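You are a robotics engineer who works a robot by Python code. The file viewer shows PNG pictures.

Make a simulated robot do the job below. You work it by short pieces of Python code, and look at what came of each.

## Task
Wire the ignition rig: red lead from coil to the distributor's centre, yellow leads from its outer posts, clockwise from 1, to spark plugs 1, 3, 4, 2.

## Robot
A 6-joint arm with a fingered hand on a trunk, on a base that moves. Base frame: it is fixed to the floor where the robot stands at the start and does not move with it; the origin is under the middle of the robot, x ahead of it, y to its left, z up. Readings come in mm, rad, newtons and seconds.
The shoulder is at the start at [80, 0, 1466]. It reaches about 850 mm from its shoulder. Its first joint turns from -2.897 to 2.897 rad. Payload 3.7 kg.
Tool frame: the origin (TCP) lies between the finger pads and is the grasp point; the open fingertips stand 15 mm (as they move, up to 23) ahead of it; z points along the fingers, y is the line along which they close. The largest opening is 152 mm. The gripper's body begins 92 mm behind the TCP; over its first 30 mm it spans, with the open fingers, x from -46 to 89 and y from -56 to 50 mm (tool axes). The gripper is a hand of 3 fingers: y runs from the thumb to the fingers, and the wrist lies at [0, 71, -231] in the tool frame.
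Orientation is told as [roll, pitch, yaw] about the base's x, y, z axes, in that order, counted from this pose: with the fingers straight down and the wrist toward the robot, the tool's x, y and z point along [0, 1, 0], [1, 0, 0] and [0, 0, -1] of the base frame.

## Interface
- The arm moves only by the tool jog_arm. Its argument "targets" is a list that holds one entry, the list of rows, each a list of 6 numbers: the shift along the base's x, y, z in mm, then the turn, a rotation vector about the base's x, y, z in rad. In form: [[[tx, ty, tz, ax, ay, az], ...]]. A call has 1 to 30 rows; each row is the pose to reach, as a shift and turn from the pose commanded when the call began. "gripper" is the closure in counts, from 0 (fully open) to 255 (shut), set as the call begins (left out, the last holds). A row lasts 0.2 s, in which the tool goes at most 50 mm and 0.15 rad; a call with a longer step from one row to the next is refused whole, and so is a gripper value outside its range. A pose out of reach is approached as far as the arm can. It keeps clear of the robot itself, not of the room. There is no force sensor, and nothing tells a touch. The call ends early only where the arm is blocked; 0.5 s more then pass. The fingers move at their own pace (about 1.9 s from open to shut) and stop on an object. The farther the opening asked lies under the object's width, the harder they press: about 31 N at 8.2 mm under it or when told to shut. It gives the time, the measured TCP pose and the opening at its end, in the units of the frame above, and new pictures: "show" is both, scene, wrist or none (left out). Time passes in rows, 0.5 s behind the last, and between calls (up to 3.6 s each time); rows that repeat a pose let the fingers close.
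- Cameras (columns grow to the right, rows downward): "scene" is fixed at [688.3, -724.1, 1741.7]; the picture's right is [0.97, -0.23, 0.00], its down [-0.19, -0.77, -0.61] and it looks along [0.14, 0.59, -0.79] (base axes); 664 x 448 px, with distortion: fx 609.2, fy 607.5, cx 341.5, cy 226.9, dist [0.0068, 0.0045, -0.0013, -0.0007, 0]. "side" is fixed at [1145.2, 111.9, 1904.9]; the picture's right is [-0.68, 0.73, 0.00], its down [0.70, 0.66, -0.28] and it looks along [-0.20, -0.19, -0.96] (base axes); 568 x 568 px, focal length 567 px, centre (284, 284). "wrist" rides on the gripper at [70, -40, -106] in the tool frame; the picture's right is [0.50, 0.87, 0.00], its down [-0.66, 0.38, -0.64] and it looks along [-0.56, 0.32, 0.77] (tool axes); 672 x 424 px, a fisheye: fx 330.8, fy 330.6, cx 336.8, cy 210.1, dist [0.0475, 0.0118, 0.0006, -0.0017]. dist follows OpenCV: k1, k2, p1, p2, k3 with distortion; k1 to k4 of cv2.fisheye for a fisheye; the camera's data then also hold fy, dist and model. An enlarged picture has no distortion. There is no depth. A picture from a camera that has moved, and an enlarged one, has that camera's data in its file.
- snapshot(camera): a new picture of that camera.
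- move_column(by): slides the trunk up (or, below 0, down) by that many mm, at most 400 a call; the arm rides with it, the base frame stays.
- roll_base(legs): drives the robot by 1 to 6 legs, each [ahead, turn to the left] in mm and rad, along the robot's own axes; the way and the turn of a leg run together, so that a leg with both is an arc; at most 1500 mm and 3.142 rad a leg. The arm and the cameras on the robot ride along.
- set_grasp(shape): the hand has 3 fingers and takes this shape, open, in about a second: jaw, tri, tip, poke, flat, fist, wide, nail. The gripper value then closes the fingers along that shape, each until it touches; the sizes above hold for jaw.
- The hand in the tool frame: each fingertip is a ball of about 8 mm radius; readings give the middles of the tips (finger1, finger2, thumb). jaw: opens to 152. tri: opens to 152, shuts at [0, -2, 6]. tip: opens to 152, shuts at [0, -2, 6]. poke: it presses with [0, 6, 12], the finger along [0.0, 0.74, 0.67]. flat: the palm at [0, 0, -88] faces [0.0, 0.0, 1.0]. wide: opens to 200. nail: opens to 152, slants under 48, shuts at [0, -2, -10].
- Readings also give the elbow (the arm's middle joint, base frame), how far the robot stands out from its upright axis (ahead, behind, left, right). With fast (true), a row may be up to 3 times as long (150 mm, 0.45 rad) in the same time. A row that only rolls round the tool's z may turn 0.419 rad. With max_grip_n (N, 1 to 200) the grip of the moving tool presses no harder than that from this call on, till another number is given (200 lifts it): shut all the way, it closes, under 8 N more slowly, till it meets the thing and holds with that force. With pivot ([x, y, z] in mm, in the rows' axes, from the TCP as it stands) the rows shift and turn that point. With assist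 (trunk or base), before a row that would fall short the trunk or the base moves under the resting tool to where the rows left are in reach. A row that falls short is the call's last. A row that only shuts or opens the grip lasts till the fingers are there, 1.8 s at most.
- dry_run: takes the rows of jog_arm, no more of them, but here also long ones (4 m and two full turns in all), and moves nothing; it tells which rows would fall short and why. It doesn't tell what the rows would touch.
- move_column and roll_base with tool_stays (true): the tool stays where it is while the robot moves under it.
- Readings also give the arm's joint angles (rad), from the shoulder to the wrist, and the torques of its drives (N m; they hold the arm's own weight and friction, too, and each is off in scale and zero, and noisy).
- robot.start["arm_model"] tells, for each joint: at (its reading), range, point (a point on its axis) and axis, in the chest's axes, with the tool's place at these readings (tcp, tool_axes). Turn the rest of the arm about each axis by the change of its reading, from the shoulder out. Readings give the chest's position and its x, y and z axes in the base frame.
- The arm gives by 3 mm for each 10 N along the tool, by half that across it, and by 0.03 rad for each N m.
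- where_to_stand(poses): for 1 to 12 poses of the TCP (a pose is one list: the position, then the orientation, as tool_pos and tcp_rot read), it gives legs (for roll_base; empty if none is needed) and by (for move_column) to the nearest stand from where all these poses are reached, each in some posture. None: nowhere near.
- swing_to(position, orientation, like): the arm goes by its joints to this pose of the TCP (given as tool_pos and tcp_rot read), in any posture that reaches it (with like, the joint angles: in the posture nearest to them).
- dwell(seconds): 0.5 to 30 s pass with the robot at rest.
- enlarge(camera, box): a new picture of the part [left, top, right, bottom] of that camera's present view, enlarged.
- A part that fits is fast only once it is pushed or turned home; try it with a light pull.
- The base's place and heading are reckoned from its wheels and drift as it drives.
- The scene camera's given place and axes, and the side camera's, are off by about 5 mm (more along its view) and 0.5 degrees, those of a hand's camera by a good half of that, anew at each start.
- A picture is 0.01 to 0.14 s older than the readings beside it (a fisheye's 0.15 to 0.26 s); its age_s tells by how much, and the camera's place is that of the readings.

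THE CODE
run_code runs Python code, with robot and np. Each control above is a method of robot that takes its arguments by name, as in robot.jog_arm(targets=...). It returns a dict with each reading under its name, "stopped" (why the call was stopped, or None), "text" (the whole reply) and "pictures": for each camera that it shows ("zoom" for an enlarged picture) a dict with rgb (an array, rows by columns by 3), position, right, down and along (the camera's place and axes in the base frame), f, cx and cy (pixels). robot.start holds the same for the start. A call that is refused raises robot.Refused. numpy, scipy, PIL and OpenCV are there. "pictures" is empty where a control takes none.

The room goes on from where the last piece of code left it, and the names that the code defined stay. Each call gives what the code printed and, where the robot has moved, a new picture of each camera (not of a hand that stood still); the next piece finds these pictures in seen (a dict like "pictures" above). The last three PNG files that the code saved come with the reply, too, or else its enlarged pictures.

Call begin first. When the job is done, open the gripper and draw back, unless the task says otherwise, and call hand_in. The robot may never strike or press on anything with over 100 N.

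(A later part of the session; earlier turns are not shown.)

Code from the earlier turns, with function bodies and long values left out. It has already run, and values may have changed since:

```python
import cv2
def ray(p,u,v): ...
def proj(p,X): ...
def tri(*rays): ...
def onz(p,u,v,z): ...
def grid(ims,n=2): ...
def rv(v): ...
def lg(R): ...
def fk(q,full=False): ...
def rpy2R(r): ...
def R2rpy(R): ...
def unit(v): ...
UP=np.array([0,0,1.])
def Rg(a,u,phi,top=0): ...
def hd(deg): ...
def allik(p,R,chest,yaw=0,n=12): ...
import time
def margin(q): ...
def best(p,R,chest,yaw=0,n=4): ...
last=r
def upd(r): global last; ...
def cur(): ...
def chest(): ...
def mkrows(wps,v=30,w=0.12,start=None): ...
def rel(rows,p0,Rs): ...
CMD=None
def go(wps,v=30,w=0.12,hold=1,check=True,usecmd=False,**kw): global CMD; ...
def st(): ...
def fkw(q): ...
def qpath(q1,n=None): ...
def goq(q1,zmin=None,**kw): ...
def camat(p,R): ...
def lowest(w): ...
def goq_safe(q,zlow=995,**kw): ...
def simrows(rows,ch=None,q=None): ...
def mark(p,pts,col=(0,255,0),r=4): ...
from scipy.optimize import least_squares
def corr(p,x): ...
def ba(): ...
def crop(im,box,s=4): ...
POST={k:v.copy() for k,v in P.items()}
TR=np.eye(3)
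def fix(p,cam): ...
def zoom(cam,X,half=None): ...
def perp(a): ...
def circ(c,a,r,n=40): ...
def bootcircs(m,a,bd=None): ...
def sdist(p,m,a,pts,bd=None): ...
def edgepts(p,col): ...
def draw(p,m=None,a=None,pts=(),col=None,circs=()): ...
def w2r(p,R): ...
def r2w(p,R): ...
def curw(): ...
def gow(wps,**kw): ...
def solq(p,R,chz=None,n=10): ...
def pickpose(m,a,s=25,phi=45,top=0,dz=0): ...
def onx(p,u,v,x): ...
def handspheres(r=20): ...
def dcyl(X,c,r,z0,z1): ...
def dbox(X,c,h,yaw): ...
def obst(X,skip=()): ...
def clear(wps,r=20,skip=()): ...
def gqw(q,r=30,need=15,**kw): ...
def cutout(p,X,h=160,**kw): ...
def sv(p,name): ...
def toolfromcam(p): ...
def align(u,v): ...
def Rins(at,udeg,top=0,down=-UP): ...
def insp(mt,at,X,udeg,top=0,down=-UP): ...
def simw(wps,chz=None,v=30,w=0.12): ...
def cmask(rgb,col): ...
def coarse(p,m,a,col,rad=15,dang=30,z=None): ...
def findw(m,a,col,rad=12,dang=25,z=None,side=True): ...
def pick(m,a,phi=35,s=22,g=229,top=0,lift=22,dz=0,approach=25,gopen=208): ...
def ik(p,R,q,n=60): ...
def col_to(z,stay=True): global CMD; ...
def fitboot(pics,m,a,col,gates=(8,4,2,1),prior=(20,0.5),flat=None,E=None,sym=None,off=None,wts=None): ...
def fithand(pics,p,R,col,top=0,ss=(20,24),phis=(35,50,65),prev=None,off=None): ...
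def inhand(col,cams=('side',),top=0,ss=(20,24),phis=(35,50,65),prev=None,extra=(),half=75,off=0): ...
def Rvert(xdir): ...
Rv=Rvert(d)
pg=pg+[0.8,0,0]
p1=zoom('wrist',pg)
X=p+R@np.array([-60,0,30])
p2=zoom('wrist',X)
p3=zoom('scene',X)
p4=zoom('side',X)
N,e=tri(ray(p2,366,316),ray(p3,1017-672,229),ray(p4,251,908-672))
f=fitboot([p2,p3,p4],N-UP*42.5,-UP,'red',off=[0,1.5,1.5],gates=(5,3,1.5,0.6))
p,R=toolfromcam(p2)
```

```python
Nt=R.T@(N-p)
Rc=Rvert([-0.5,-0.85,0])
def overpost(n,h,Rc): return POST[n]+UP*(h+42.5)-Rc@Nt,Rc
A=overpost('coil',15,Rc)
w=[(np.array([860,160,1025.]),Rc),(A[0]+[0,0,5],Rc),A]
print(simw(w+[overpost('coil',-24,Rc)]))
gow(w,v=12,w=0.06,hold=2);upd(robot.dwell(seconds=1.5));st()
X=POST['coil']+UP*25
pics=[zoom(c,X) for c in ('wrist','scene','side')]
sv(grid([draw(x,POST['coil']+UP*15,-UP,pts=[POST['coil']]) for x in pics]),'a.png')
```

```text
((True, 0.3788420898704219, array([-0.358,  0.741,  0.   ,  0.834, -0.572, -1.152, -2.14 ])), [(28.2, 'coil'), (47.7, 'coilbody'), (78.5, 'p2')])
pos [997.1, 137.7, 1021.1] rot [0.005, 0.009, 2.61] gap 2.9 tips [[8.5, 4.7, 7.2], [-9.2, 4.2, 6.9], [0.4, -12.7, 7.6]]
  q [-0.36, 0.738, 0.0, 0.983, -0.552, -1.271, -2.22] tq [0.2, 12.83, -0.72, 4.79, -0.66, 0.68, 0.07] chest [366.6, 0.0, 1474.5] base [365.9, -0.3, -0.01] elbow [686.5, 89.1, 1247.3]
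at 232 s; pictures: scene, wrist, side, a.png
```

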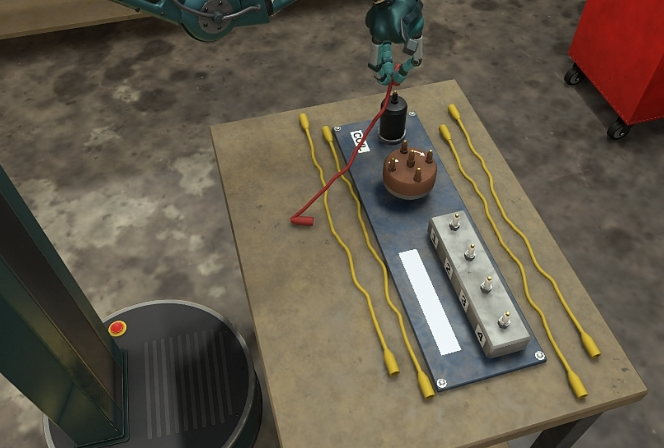

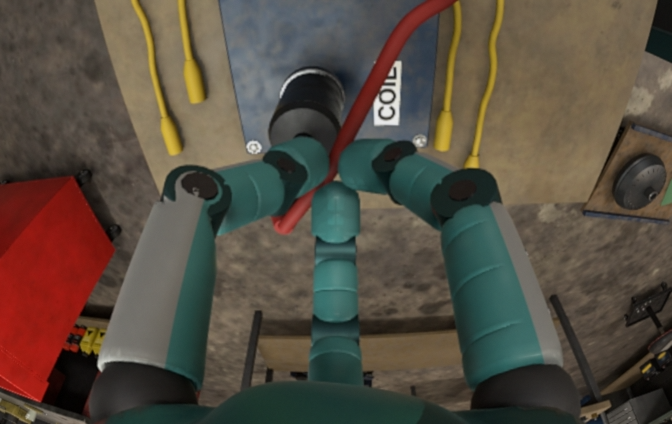

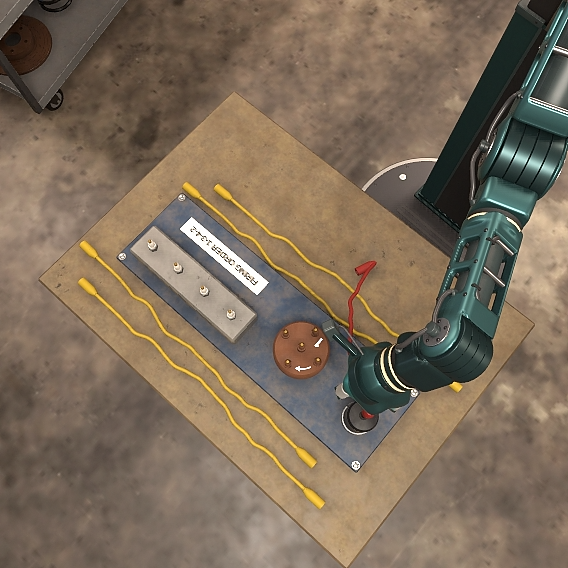

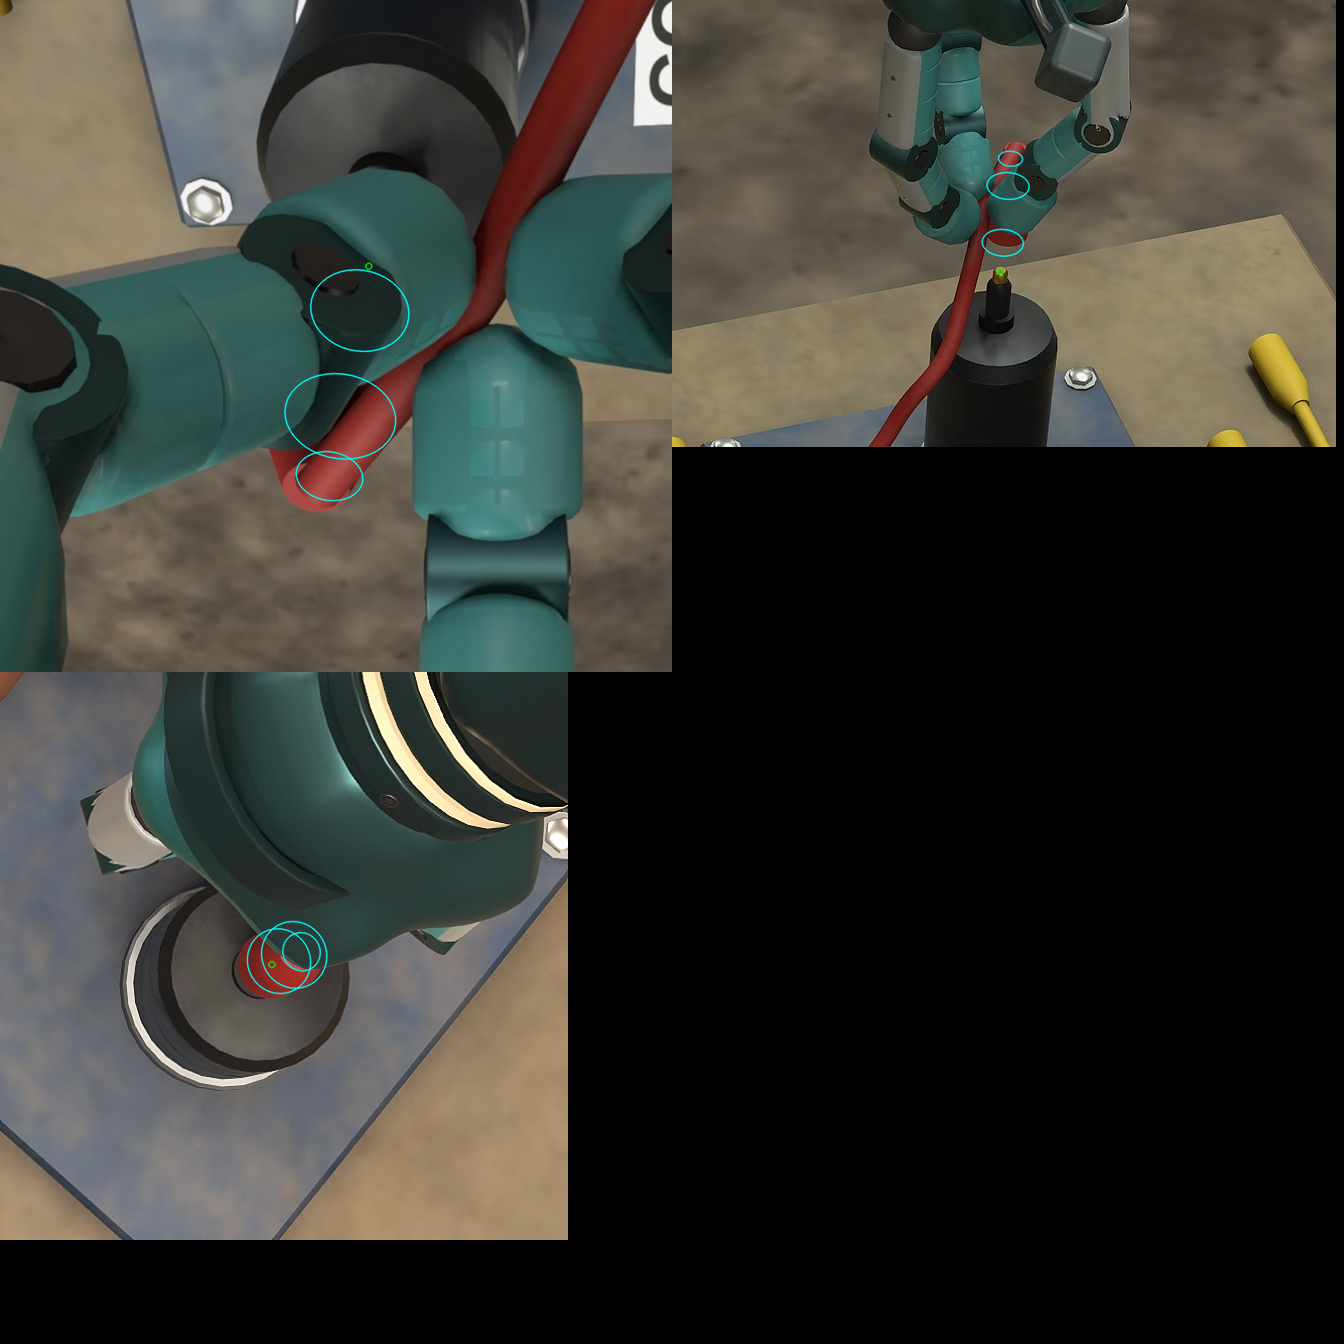

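```python
def fitvert(pics,m,col,rad=6,tilt=0.0):
    E=[edgepts(p,col) for p in pics];m=np.array(m,float)
    sc=[np.linalg.norm(m-p['position'])/p['f'] for p in pics];wts=[1 if s<0.2 else 1.8 for s in sc]
    E=[e[np.abs(sdist(p,m,-UP,e))*s<rad+3] if len(e) else e for p,e,s in zip(pics,E,sc)]
    def un(x): return m+x[:3],unit([x[3],x[4],-1]) if len(x)>3 else -UP
    def rs(x,S): 
        mm,aa=un(x)
        return np.concatenate([(sdist(p,mm,aa,e)+0.5)*s*w for p,e,s,w in zip(pics,S,sc,wts) if len(e)]+[x[:3]/30]+([np.repeat(x[3:]/tilt*0.1,9)] if len(x)>3 else []))
    # grid start
    g=np.arange(-rad,rad+.1,2.);cand=[]
    Es=[e[::3] for e in E]
    for x in g:
        for y in g:
            for z in g:
                cand.append((np.exp(-(rs(np.array([x,y,z]),Es)/1.2)**2).sum(),x,y,z))
    cand.sort(reverse=True);bst=None
    for c in cand[:4]:
        x=np.array(c[1:],float)
        for fs in (0.8,0.3): x=least_squares(rs,x,args=(E,),loss='arctan',f_scale=fs,max_nfev=20).x
        s=np.exp(-(rs(x,E)/0.5)**2).sum()
        if bst is None or s>bst[0]: bst=(s,x)
    x=bst[1]
    if tilt:
        x=np.r_[x,0,0]
        for fs in (0.6,0.3): x=least_squares(rs,x,args=(E,),loss='arctan',f_scale=fs,x_scale=[1,1,1,.05,.05],max_nfev=25).x
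    mm,aa=un(x)
    return mm,aa,[int((np.abs(sdist(p,mm,aa,e)+0.5)*s<0.35).sum()) if len(e) else 0 for p,e,s in zip(pics,E,sc)]
t=time.time()
f=fitvert(pics,POST['coil']+UP*15,'red');print(f,f[0]-POST['coil'],time.time()-t)
f2=fitvert(pics,POST['coil']+UP*15,'red',tilt=0.1);print(f2,f2[0]-POST['coil'])
def tiles(pics,X,h=110,s=2,**kw):
    return [cv2.resize(cutout(p,X,h=int(h*(1.6 if p['f']/np.linalg.norm(X-p['position'])>5 else 1)),**kw),(2*h*s,2*h*s),interpolation=cv2.INTER_CUBIC) for p in pics]
sv(grid(tiles(pics,f[0]+UP*15,m=f[0],a=f[1],pts=[POST['coil']])+tiles(pics,f[0]+UP*15,m=f2[0],a=f2[1]),3),'a.png')
```

```text
(array([1022.254,  170.571,  966.342]), array([-0., -0., -1.]), [60, 5, 20]) [ 1.661 -0.608 17.966] 2.0839765071868896
(array([1023.762,  169.952,  966.473]), array([ 0.039, -0.014, -0.999]), [57, 4, 57]) [ 3.168 -1.227 18.097]
at 232 s; pictures: a.png
```

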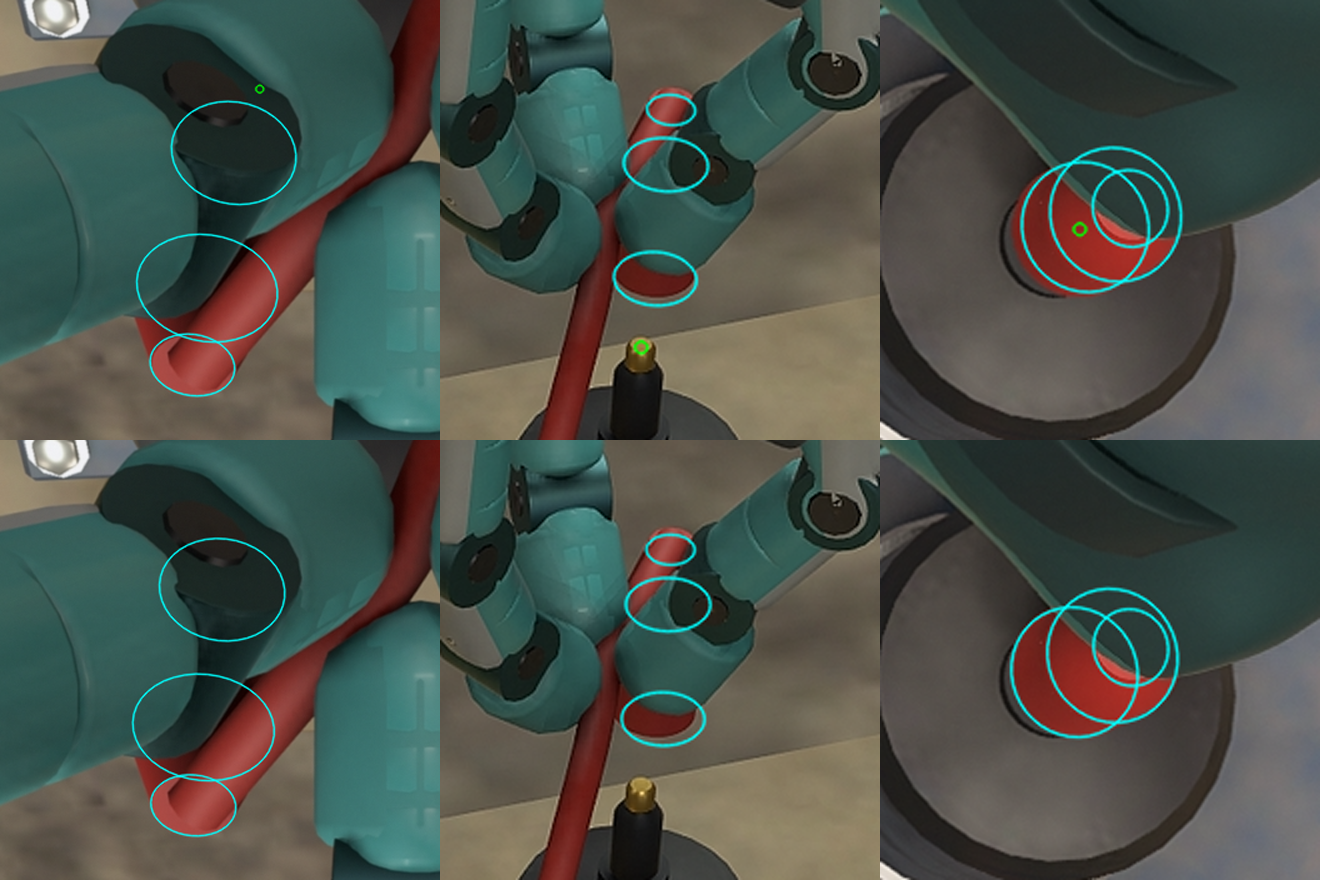

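```python
def shift(d,**kw):
    p,R=CMD if CMD is not None else cur()
    kw.setdefault('hold',2)
    return go((p+TR.T@np.array(d,float),R),usecmd=True,**kw)
shift([-2.2,0.9,-14],v=4);upd(robot.dwell(seconds=1.5));st()
X=POST['coil']+UP*20
pics=[zoom(c,X) for c in ('wrist','scene','side')]
f=fitvert(pics,POST['coil']+UP*4,'red',rad=4,tilt=0.1);print(f,f[0]-POST['coil'])
sv(grid(tiles(pics,X,m=f[0],a=f[1],pts=[POST['coil']])+tiles(pics,X),3),'a.png')
```

```text
pos [993.9, 139.0, 1006.8] rot [0.005, 0.009, 2.61] gap 2.9 tips [[8.5, 4.7, 7.2], [-9.2, 4.2, 6.9], [0.4, -12.7, 7.6]]
  q [-0.361, 0.726, 0.0, 0.949, -0.559, -1.234, -2.196] tq [0.11, 12.66, -0.55, 4.92, -0.64, 0.56, 0.02] chest [366.6, 0.0, 1474.5] base [365.9, -0.3, -0.01] elbow [683.0, 82.5, 1244.4]
(array([1019.48 ,  169.756,  951.23 ]), array([-0.027,  0.01 , -1.   ]), [69, 1, 46]) [-1.113 -1.424  2.854]
at 237 s; pictures: scene, wrist, side, a.png
```

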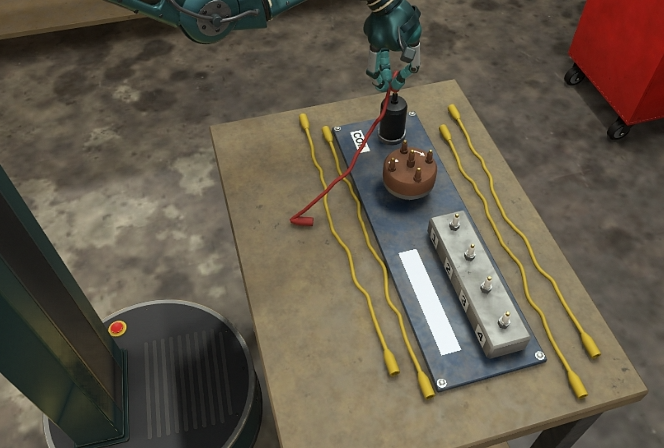

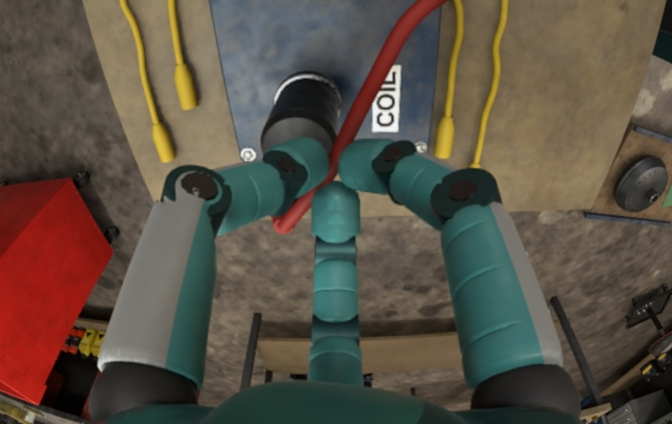

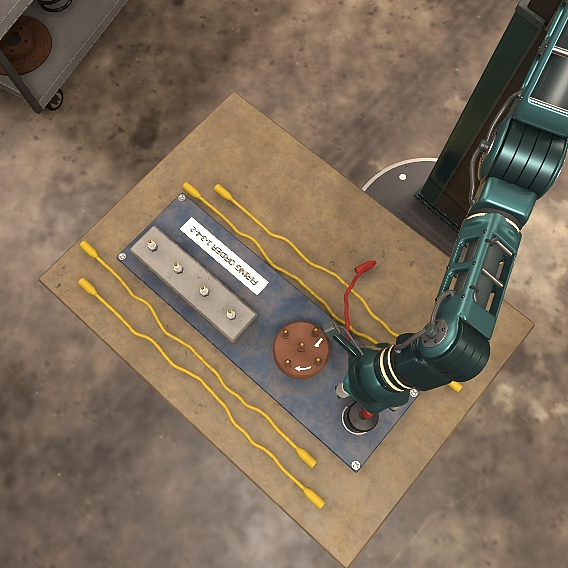

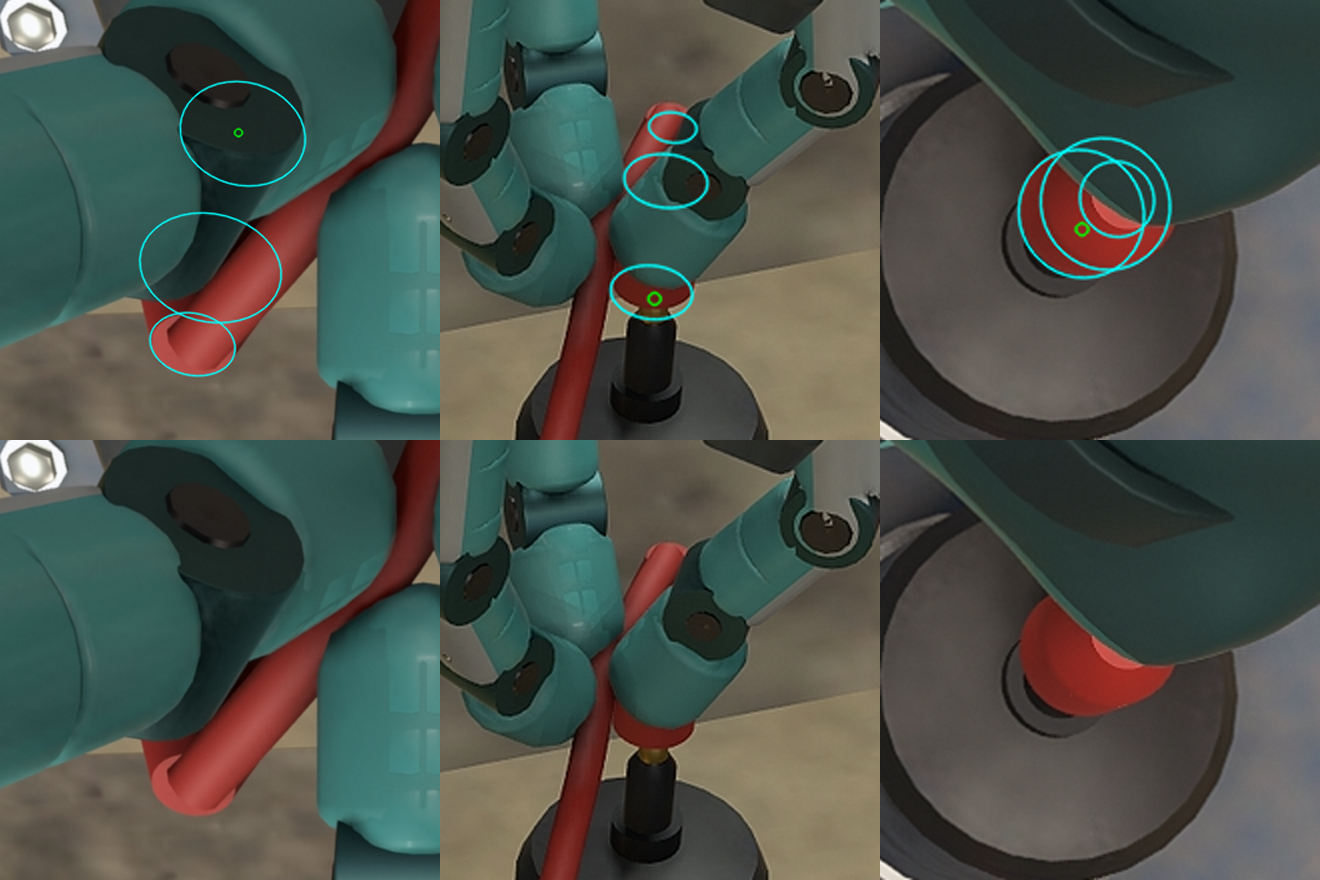

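```python
shift([0.5,0.8,0],v=4)
shift([0,0,-16],v=1.5);st()
X=POST['coil']+UP*5
pics=[zoom(c,X) for c in ('wrist','scene','side')]
shift([0,0,-12],v=1.5);st()
pics2=[zoom(c,X) for c in ('wrist','scene','side')]
sv(grid(tiles(pics,X,pts=[POST['coil']])+tiles(pics2,X,pts=[POST['coil']]),3),'a.png')
```

```text
pos [994.9, 138.4, 992.0] rot [0.005, 0.009, 2.61] gap 2.9 tips [[8.5, 4.7, 7.2], [-9.2, 4.2, 6.9], [0.4, -12.7, 7.6]]
  q [-0.361, 0.737, 0.0, 0.876, -0.572, -1.18, -2.157] tq [0.02, 12.83, -0.64, 5.38, -0.67, 0.62, 0.03] chest [366.5, 0.0, 1474.5] base [365.9, -0.3, -0.01] elbow [686.3, 84.3, 1245.1]
pos [994.6, 139.3, 980.5] rot [0.003, 0.009, 2.61] gap 2.9 tips [[7.8, 3.6, 6.2], [-8.0, 5.7, 5.8], [0.3, -12.9, 7.0]]
  q [-0.361, 0.738, 0.0, 0.826, -0.585, -1.14, -2.128] tq [-0.18, 11.62, -0.45, 4.54, -0.56, 0.56, 0.01] chest [366.1, -0.1, 1474.5] base [365.9, -0.3, -0.01] elbow [685.8, 88.3, 1247.4]
at 244 s; pictures: scene, wrist, side, a.png
```

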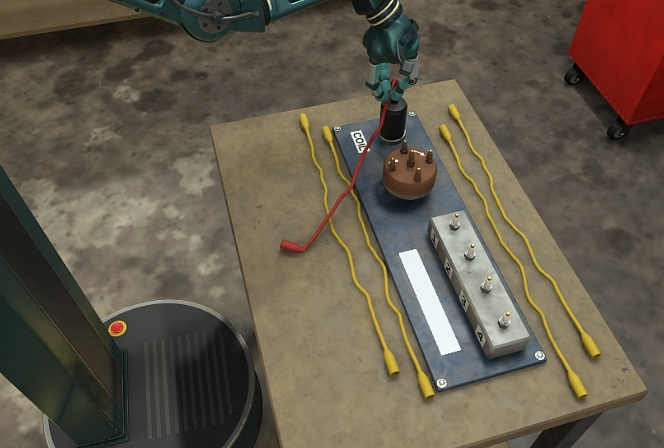

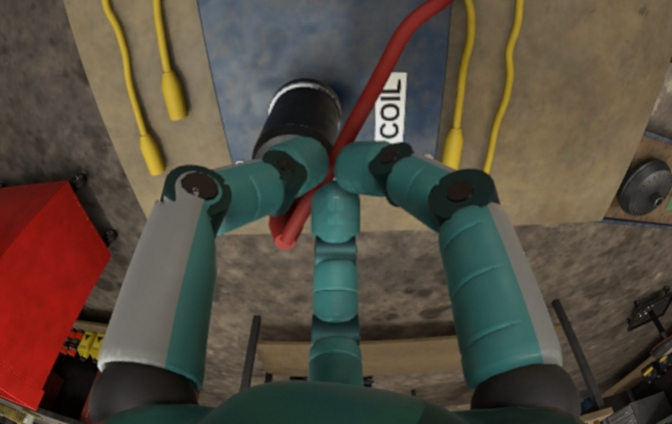

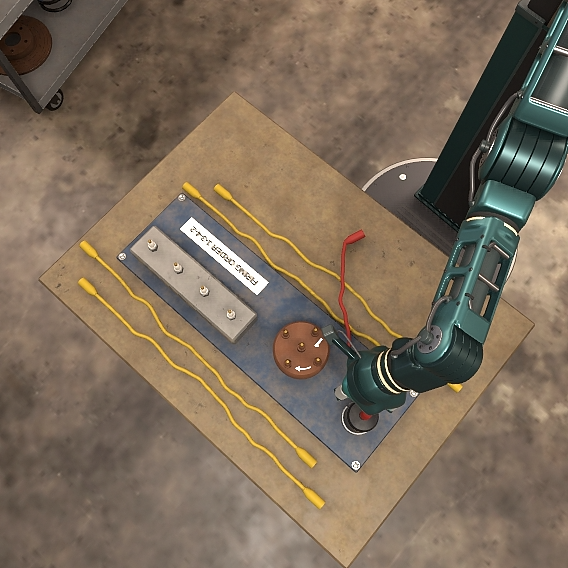

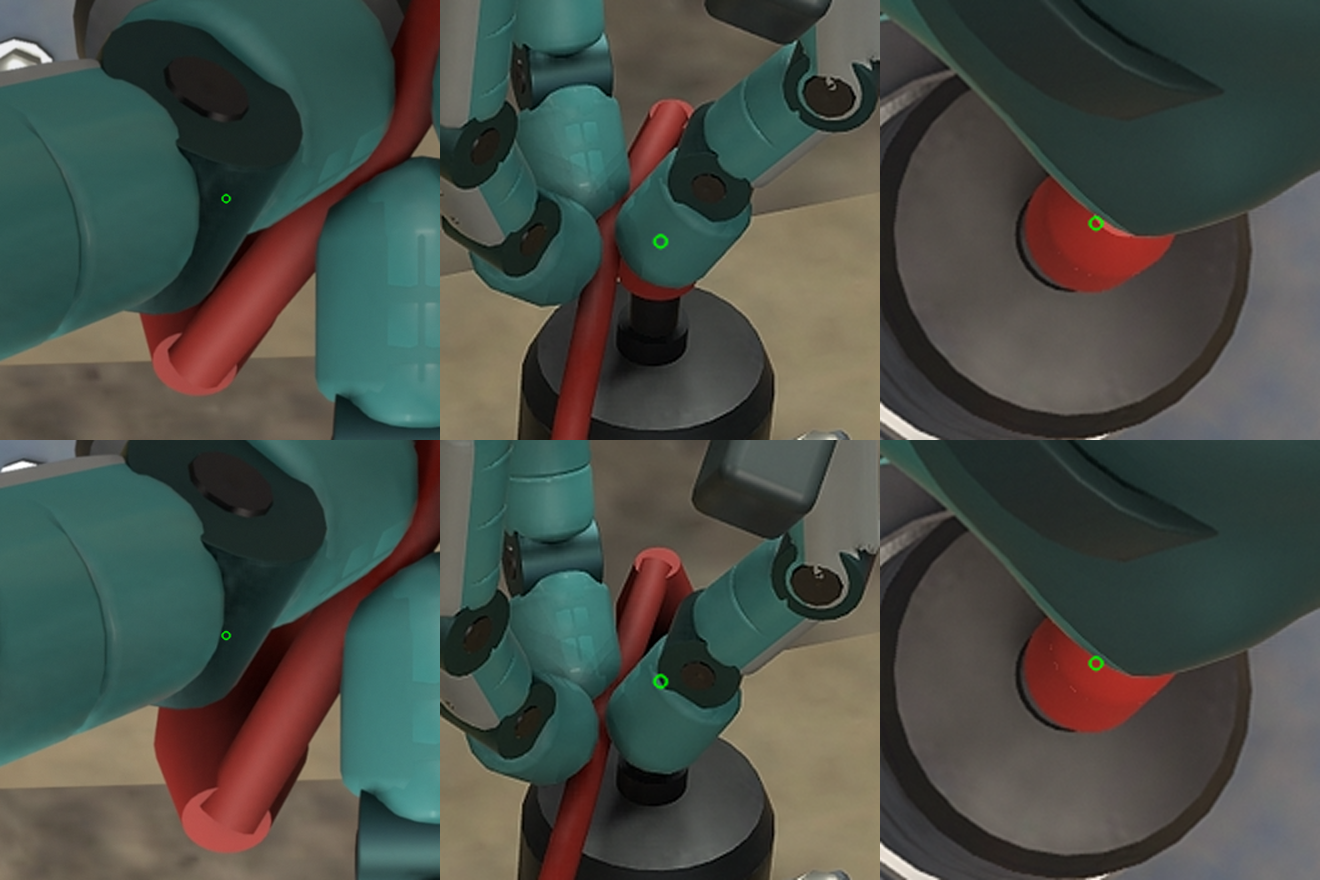

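```python
shift([0,0,2],v=2,hold=0)
shift([0,0,0],gripper=195,hold=4)
shift([0,0,30],v=6,hold=0);shift([-60,-10,30],v=15);st()
X=POST['coil']+UP*5
pics=[zoom(c,X) for c in ('wrist','scene','side')]
f=fitvert(pics,POST['coil']-UP*12,'red',rad=4,tilt=0.2);print(f,f[0]-POST['coil'])
sv(grid(tiles(pics,X,m=f[0],a=f[1],pts=[POST['coil']])+tiles(pics,X),3),'a.png')
```

```text
pos [934.5, 130.7, 1042.1] rot [0.005, 0.009, 2.61] gap 35.7 tips [[22.4, 13.2, 6.1], [-23.0, 12.7, 5.2], [0.2, -25.4, 6.2]]
  q [-0.389, 0.534, 0.0, 1.443, -0.539, -1.506, -2.332] tq [0.19, 11.3, -0.39, 4.37, -0.56, 0.69, 0.05] chest [367.0, 0.1, 1474.5] base [365.9, -0.3, -0.01] elbow [636.7, 74.1, 1198.1]
(array([1020.556,  171.442,  937.56 ]), array([-0.017,  0.095, -0.995]), [2, 37, 42]) [ -0.038   0.262 -10.815]
at 250 s; pictures: scene, wrist, side, a.png
```

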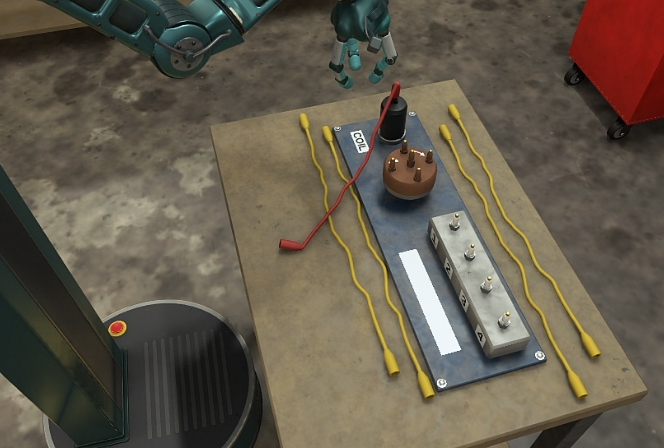

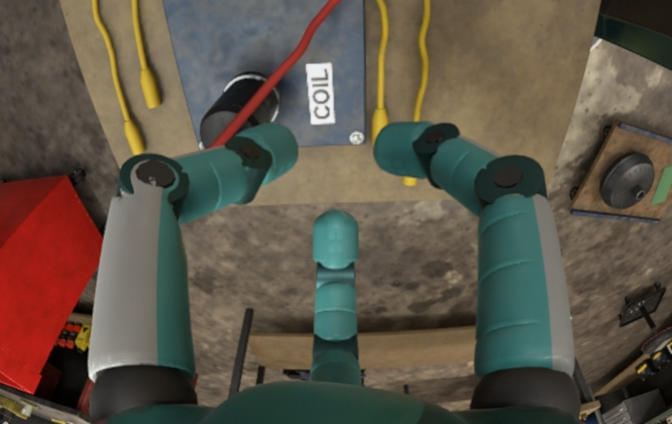

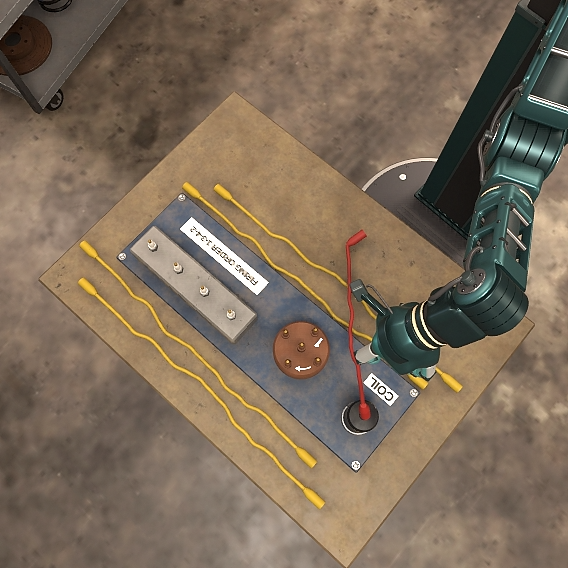

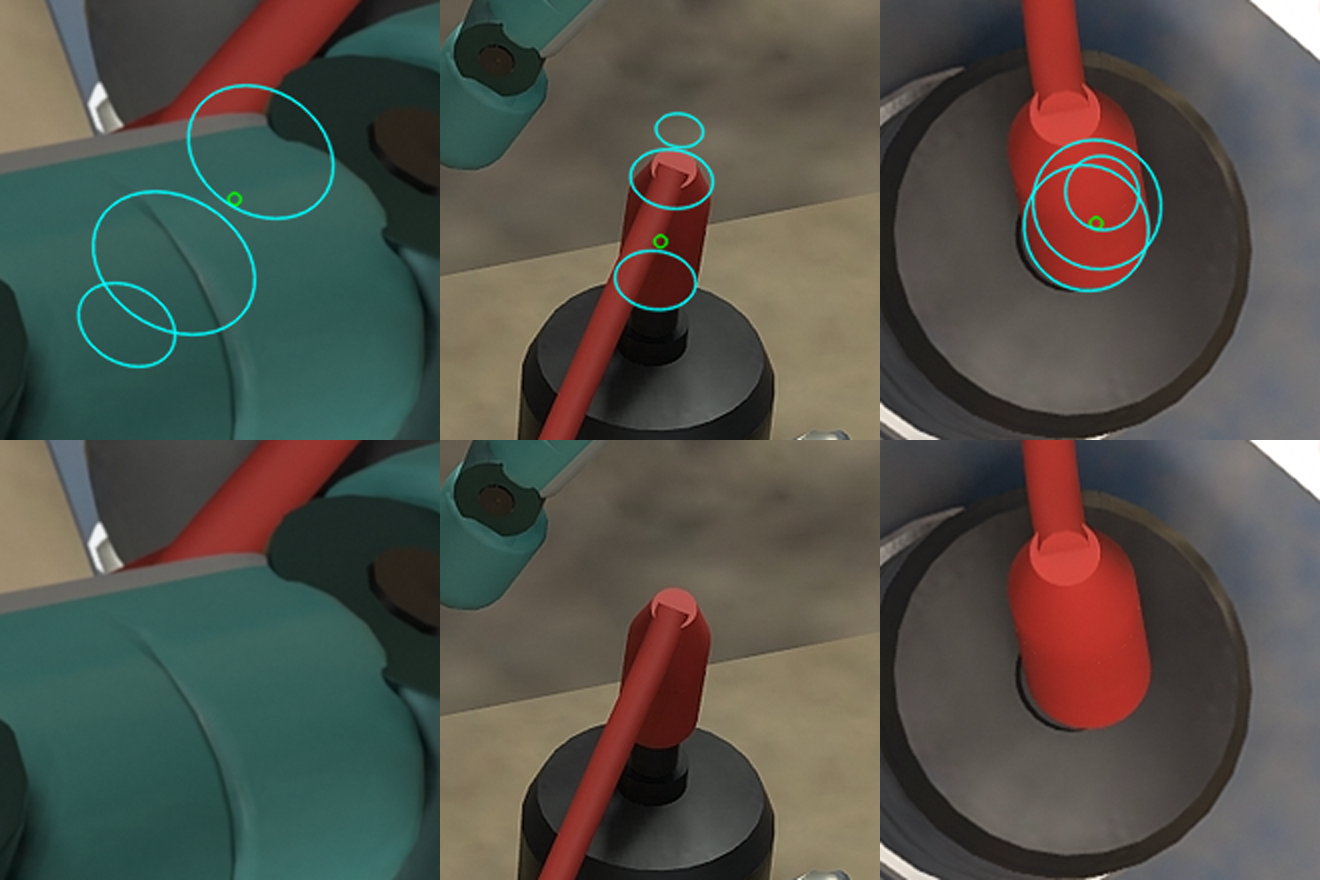

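```python
N,e=tri(ray(pics[1],*(proj(pics[1],X)-110+np.array([675-440,166])/2)),ray(pics[2],*(proj(pics[2],X)-110+np.array([1065-880,113])/2)));print(N,e,N-POST['coil'])
def scanaz(p,azs,zs=(1300,1360,1420,1475)):
    for az in azs:
        o=[]
        for z in zs:
            s=solq(p,Rvert(hd(az)),z,n=5);s=[q for q in s if q[5]<0]
            o.append((round(margin(s[0]),2),round(s[0][6],2)) if s else None)
        print(az,o)
scanaz(POST['coil']+[0,0,8],[60,78,96,180,198,216,225,300,318,336])
```

```text
[1017.109  156.931  979.453] [0.3, 0.3] [ -3.485 -14.249  31.077]
60 [None, None, None, None]
78 [None, None, None, None]
96 [None, None, None, None]
180 [None, None, None, None]
198 [None, None, None, None]
216 [(0.41, np.float64(-1.87)), (0.38, np.float64(-1.71)), None, None]
225 [(0.46, np.float64(-2.04)), (0.61, np.float64(-1.92)), None, None]
300 [(0.1, np.float64(2.9)), (0.13, np.float64(2.87)), (0.18, np.float64(2.82)), (0.28, np.float64(2.72))]
318 [(0.42, np.float64(2.58)), (0.49, np.float64(2.51)), (0.6, np.float64(2.4)), None]
336 [(0.52, np.float64(2.26)), (0.68, np.float64(2.16)), None, None]
at 250 s; pictures: none, as the robot has not moved
```

```python
Rt=Rvert(hd(222))
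gow([(np.array([990,160,1045.]),Rvert(hd(232)))],gripper=180,hold=0)
col_to(1370)
c0=POST['coil']*[1,1,0]
print(simw([(c0+[-1,-5,1020],Rt),(c0+[0,0,950],Rt)]))
gow([(c0+[-1,-5,1020],Rt)],v=15,hold=2);st()
gow([(c0+[-1,-5,967],Rt)],v=6,hold=2,usecmd=True);st()
pics=[zoom(c,X) for c in ('wrist','scene')]
gow([(c0+[0,0,967],Rt)],v=1,hold=3,usecmd=True,gripper=255,max_grip_n=15);st()
pics2=[zoom(c,X) for c in ('wrist','scene')]
sv(grid(tiles(pics,X,h=150,pts=[POST['coil']])+tiles(pics2,X,h=150,pts=[POST['coil']]),2),'a.png')
```

```text
((True, 0.3881848402579071, array([-0.415,  1.053,  0.   ,  0.447, -0.682, -1.306, -1.782])), [(1.5, 'coil'), (15.6, 'coilbody'), (93.8, 'p2')])
pos [1020.7, 167.5, 1019.0] rot [0.002, 0.0, 2.305] gap 43.8 tips [[26.8, 15.6, 7.2], [-26.2, 14.6, 5.8], [-0.2, -30.3, 6.3]]
  q [-0.407, 1.016, 0.0, 0.794, -0.653, -1.545, -1.983] tq [0.22, 14.0, -0.71, 5.17, -0.7, 0.48, 0.05] chest [366.6, 0.2, 1372.5] base [365.9, -0.3, -0.01] elbow [729.6, 117.0, 1223.1]
pos [1018.9, 165.7, 965.8] rot [0.002, 0.0, 2.307] gap 43.8 tips [[26.8, 15.6, 7.2], [-26.2, 14.6, 5.8], [-0.2, -30.3, 6.3]]
  q [-0.407, 1.0, 0.0, 0.623, -0.663, -1.395, -1.869] tq [0.32, 14.15, -0.38, 5.3, -0.67, 0.33, 0.02] chest [366.8, 0.3, 1372.5] base [365.9, -0.3, -0.01] elbow [731.4, 116.0, 1216.3]
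pos [1020.7, 170.2, 965.6] rot [0.002, 0.0, 2.307] gap 15.9 tips [[13.5, 7.9, 6.7], [-9.1, 4.7, 3.8], [0.2, -15.8, 4.4]]
  q [-0.412, 1.033, 0.0, 0.55, -0.668, -1.368, -1.841] tq [-0.09, 14.41, -0.51, 5.33, -0.65, 0.8, 0.26] chest [366.5, -0.0, 1372.5] base [365.9, -0.3, -0.01] elbow [733.3, 121.8, 1228.1]
at 260 s; pictures: scene, wrist, side, a.png
```

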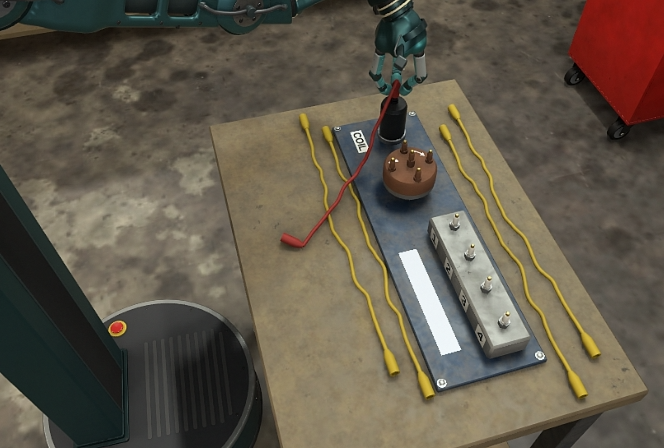

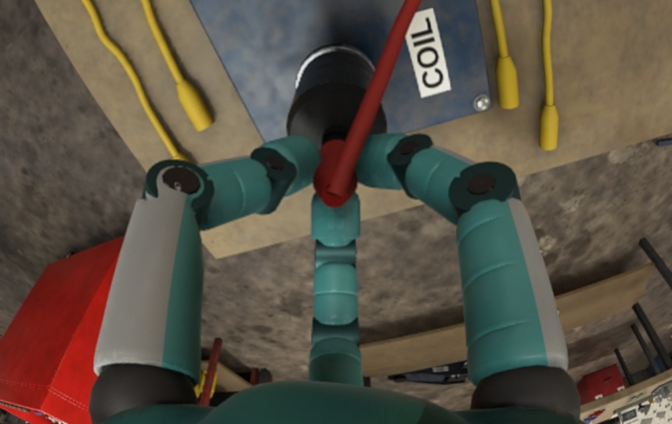

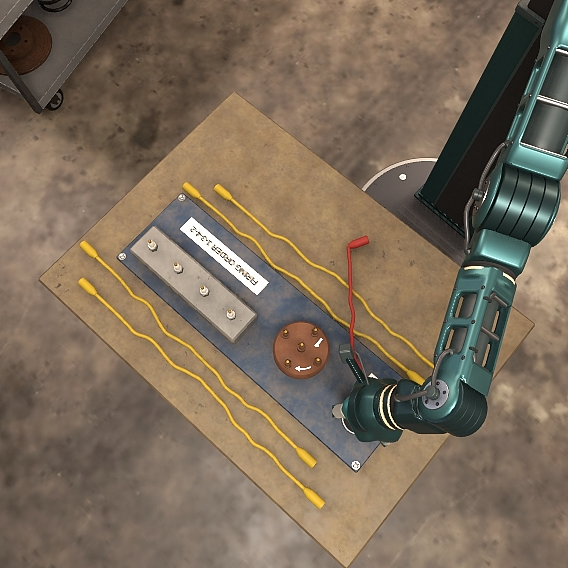

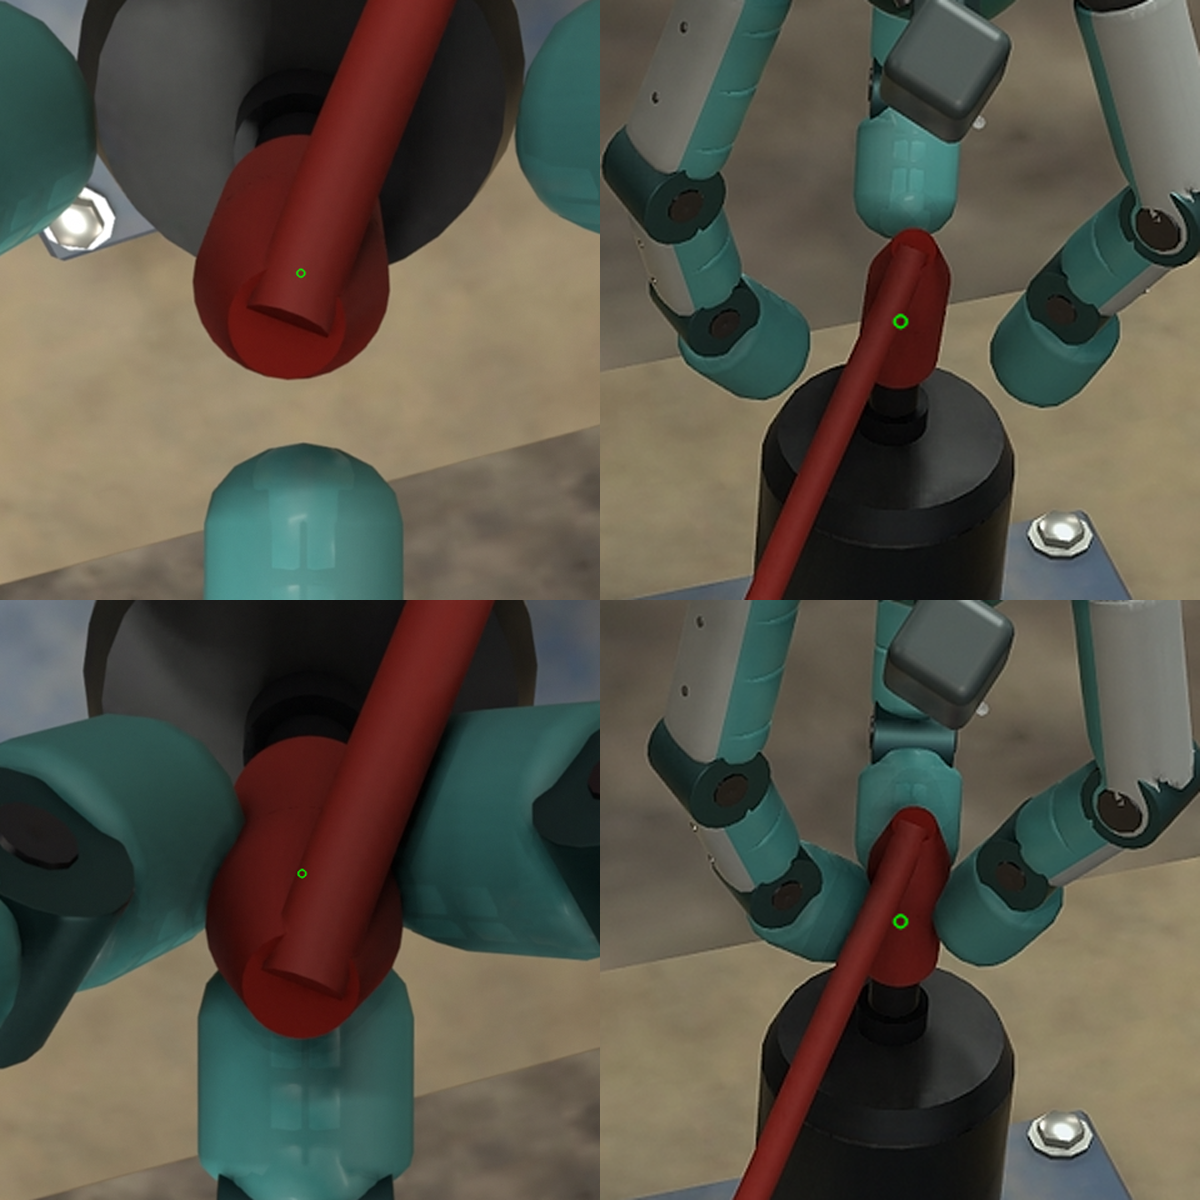

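```python
def tipcentre():
    T=np.array(last['fingertips'])[:,:2]
    A=2*(T[1:]-T[0]);b=(T[1:]**2).sum(1)-(T[0]**2).sum()
    c=np.linalg.solve(A,b);return np.r_[c,0],np.linalg.norm(T[0]-c)
c,rr=tipcentre();p,R=curw();off=p+R@c-POST['coil'];print(c,rr,off)
shift([-off[0],-off[1],0],v=1,max_grip_n=200,gripper=255);st()
ims=[];X=POST['coil']-UP*5
ims.append(tiles([zoom('scene',X)],X,pts=[POST['coil']])[0])
for k in range(5):
    shift([0,0,-3.5],v=1.2);print(CMD[0][2]);st()
    ims.append(tiles([zoom('scene',X)],X,pts=[POST['coil']])[0])
sv(grid(ims,3),'a.png')
```

```text
[ 3.375 -2.     0.   ] 14.160561019384078 [-1.052 -4.728 17.231]
pos [1022.9, 175.0, 967.0] rot [-0.002, 0.001, 2.307] gap 13.6 tips [[9.2, 5.4, 2.4], [1.6, -1.8, -1.2], [0.3, -10.8, 3.4]]
  q [-0.419, 1.063, 0.0, 0.496, -0.674, -1.349, -1.817] tq [0.69, 12.61, -0.61, 4.2, -0.86, 0.0, -0.16] chest [366.3, 0.6, 1372.5] base [365.9, -0.3, -0.01] elbow [737.2, 124.7, 1239.0]
963.5
pos [1022.0, 174.1, 963.5] rot [0.002, 0.0, 2.308] gap 0.0 tips [[9.5, 5.9, 7.9], [9.1, -4.1, -2.8], [0.1, -11.4, 8.4]]
  q [-0.419, 1.066, 0.0, 0.468, -0.677, -1.335, -1.805] tq [0.17, 14.25, -0.47, 4.93, -0.64, 0.38, 0.12] chest [366.8, 0.5, 1372.4] base [365.9, -0.3, -0.01] elbow [734.7, 121.6, 1239.7]
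960.0
pos [1021.3, 168.9, 963.4] rot [0.007, 0.005, 2.305] gap 0.0 tips [[3.5, 1.5, 5.4], [28.0, -16.5, -19.1], [-0.1, -4.0, 6.2]]
  q [-0.415, 1.073, 0.0, 0.447, -0.684, -1.328, -1.799] tq [-1.64, 13.04, -0.77, 4.55, 0.65, 2.17, 1.03] chest [363.2, -1.3, 1371.8] base [365.9, -0.3, -0.01] elbow [736.1, 122.2, 1239.5]
956.5
pos [1021.2, 168.5, 963.2] rot [0.005, 0.009, 2.304] gap 0.0 tips [[3.5, 1.5, 5.4], [27.0, -16.0, -17.7], [-0.1, -4.0, 6.2]]
  q [-0.417, 1.082, 0.0, 0.422, -0.691, -1.314, -1.785] tq [-2.66, 10.24, -0.59, 3.36, 1.29, 2.53, 1.2] chest [362.6, -3.2, 1372.0] base [365.9, -0.3, -0.01] elbow [734.8, 124.1, 1244.2]
Traceback (most recent call last):
  File "code47", line 11, in <module>
    shift([0,0,-3.5],v=1.2);print(CMD[0][2]);st()
    ~~~~~^^^^^^^^^^^^^^^^^^
  File "code42", line 5, in shift
    return go((p+TR.T@np.array(d,float),R),usecmd=True,**kw)
  File "code8", line 38, in go
    if not ok: raise Exception(f'row {m} of {len(rows)} not reachable, q={q}')
               ^^^^^^^^^^^^^^^^^^^^^^^^^^^^^^^^^^^^^^^^^^^^^^^^^^^^^^^^^^^^^^^
Exception: row 0 of 3 not reachable, q=[-0.424  1.162  0.     0.216 -0.705 -1.22  -1.697]
at 266 s; pictures: scene, wrist, side, 304_zoom.png, 306_zoom.png, 308_zoom.png
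```

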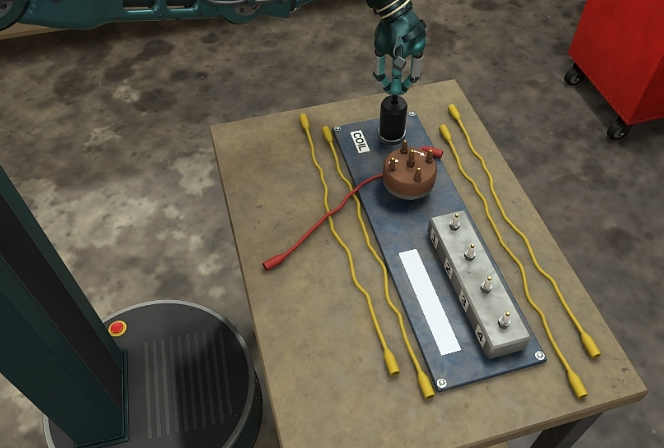

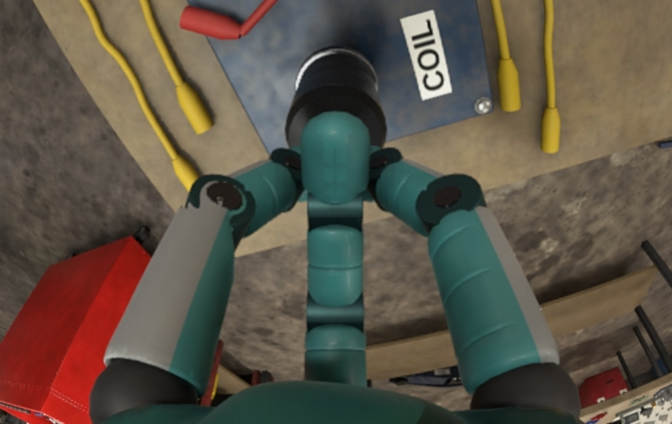

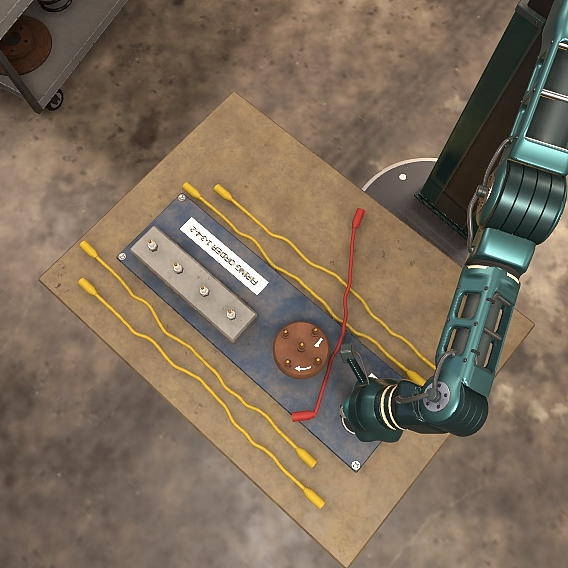

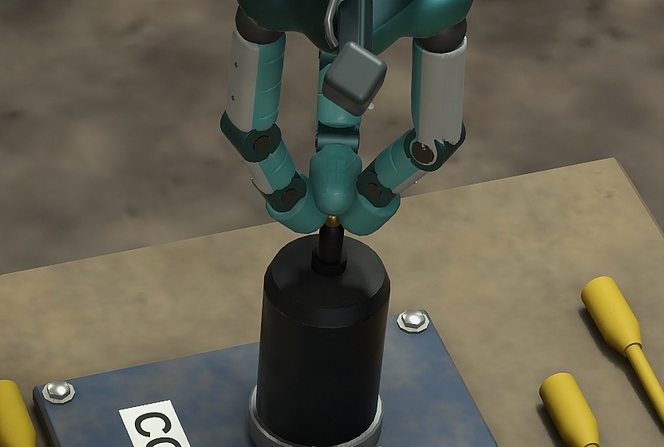

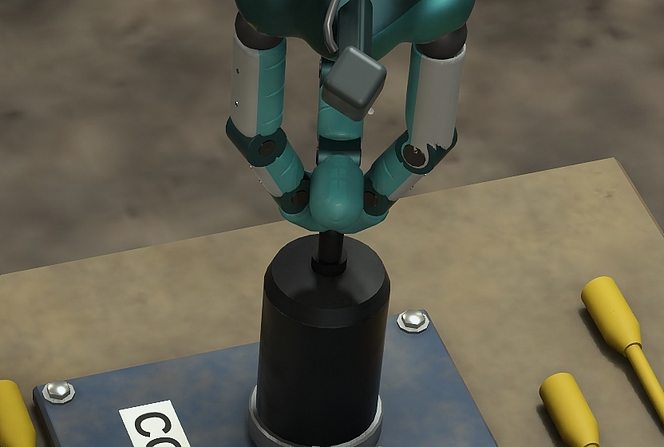

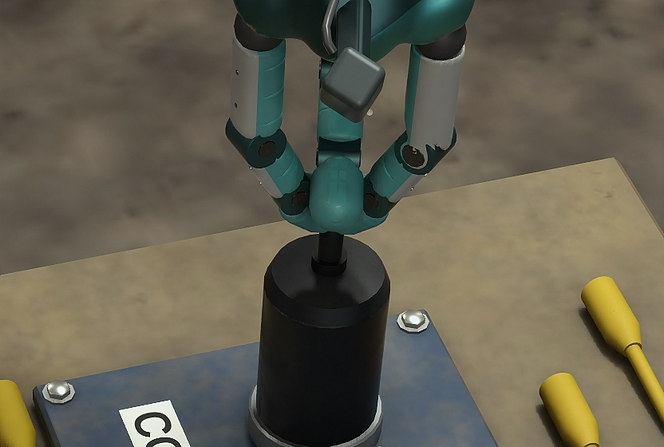

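```python
p,R=cur()
go((p+[0,0,35],R),v=6,usecmd=True,check=False);st()
go((p+[-50,0,80],R),v=15,gripper=190,hold=4);st()
sv(grid([zoom('side',[1080,70,835],70)['rgb'],zoom('scene',[1060,100,880],70)['rgb']]),'a.png')
```

```text
pos [1021.9, 167.2, 996.4] rot [0.012, 0.008, 2.305] gap 0.0 tips [[4.9, 2.8, 7.2], [11.7, -6.5, -4.9], [0.1, -7.6, 8.5]]
  q [-0.41, 1.025, 0.0, 0.688, -0.665, -1.473, -1.927] tq [0.09, 14.63, -0.38, 4.84, -0.71, 0.57, 0.13] chest [365.8, -1.2, 1372.5] base [365.9, -0.3, -0.01] elbow [729.6, 120.7, 1223.1]
pos [971.5, 169.1, 1045.5] rot [0.005, 0.009, 2.304] gap 38.9 tips [[24.5, 13.9, 6.5], [-24.1, 14.6, 5.9], [-0.1, -26.6, 5.8]]
  q [-0.45, 0.864, 0.0, 1.22, -0.689, -1.784, -2.126] tq [-0.21, 13.54, -0.29, 4.54, -0.62, 0.75, 0.12] chest [365.7, -1.4, 1372.5] base [365.9, -0.3, -0.01] elbow [701.6, 120.2, 1177.6]
at 270 s; pictures: scene, wrist, side, a.png
```

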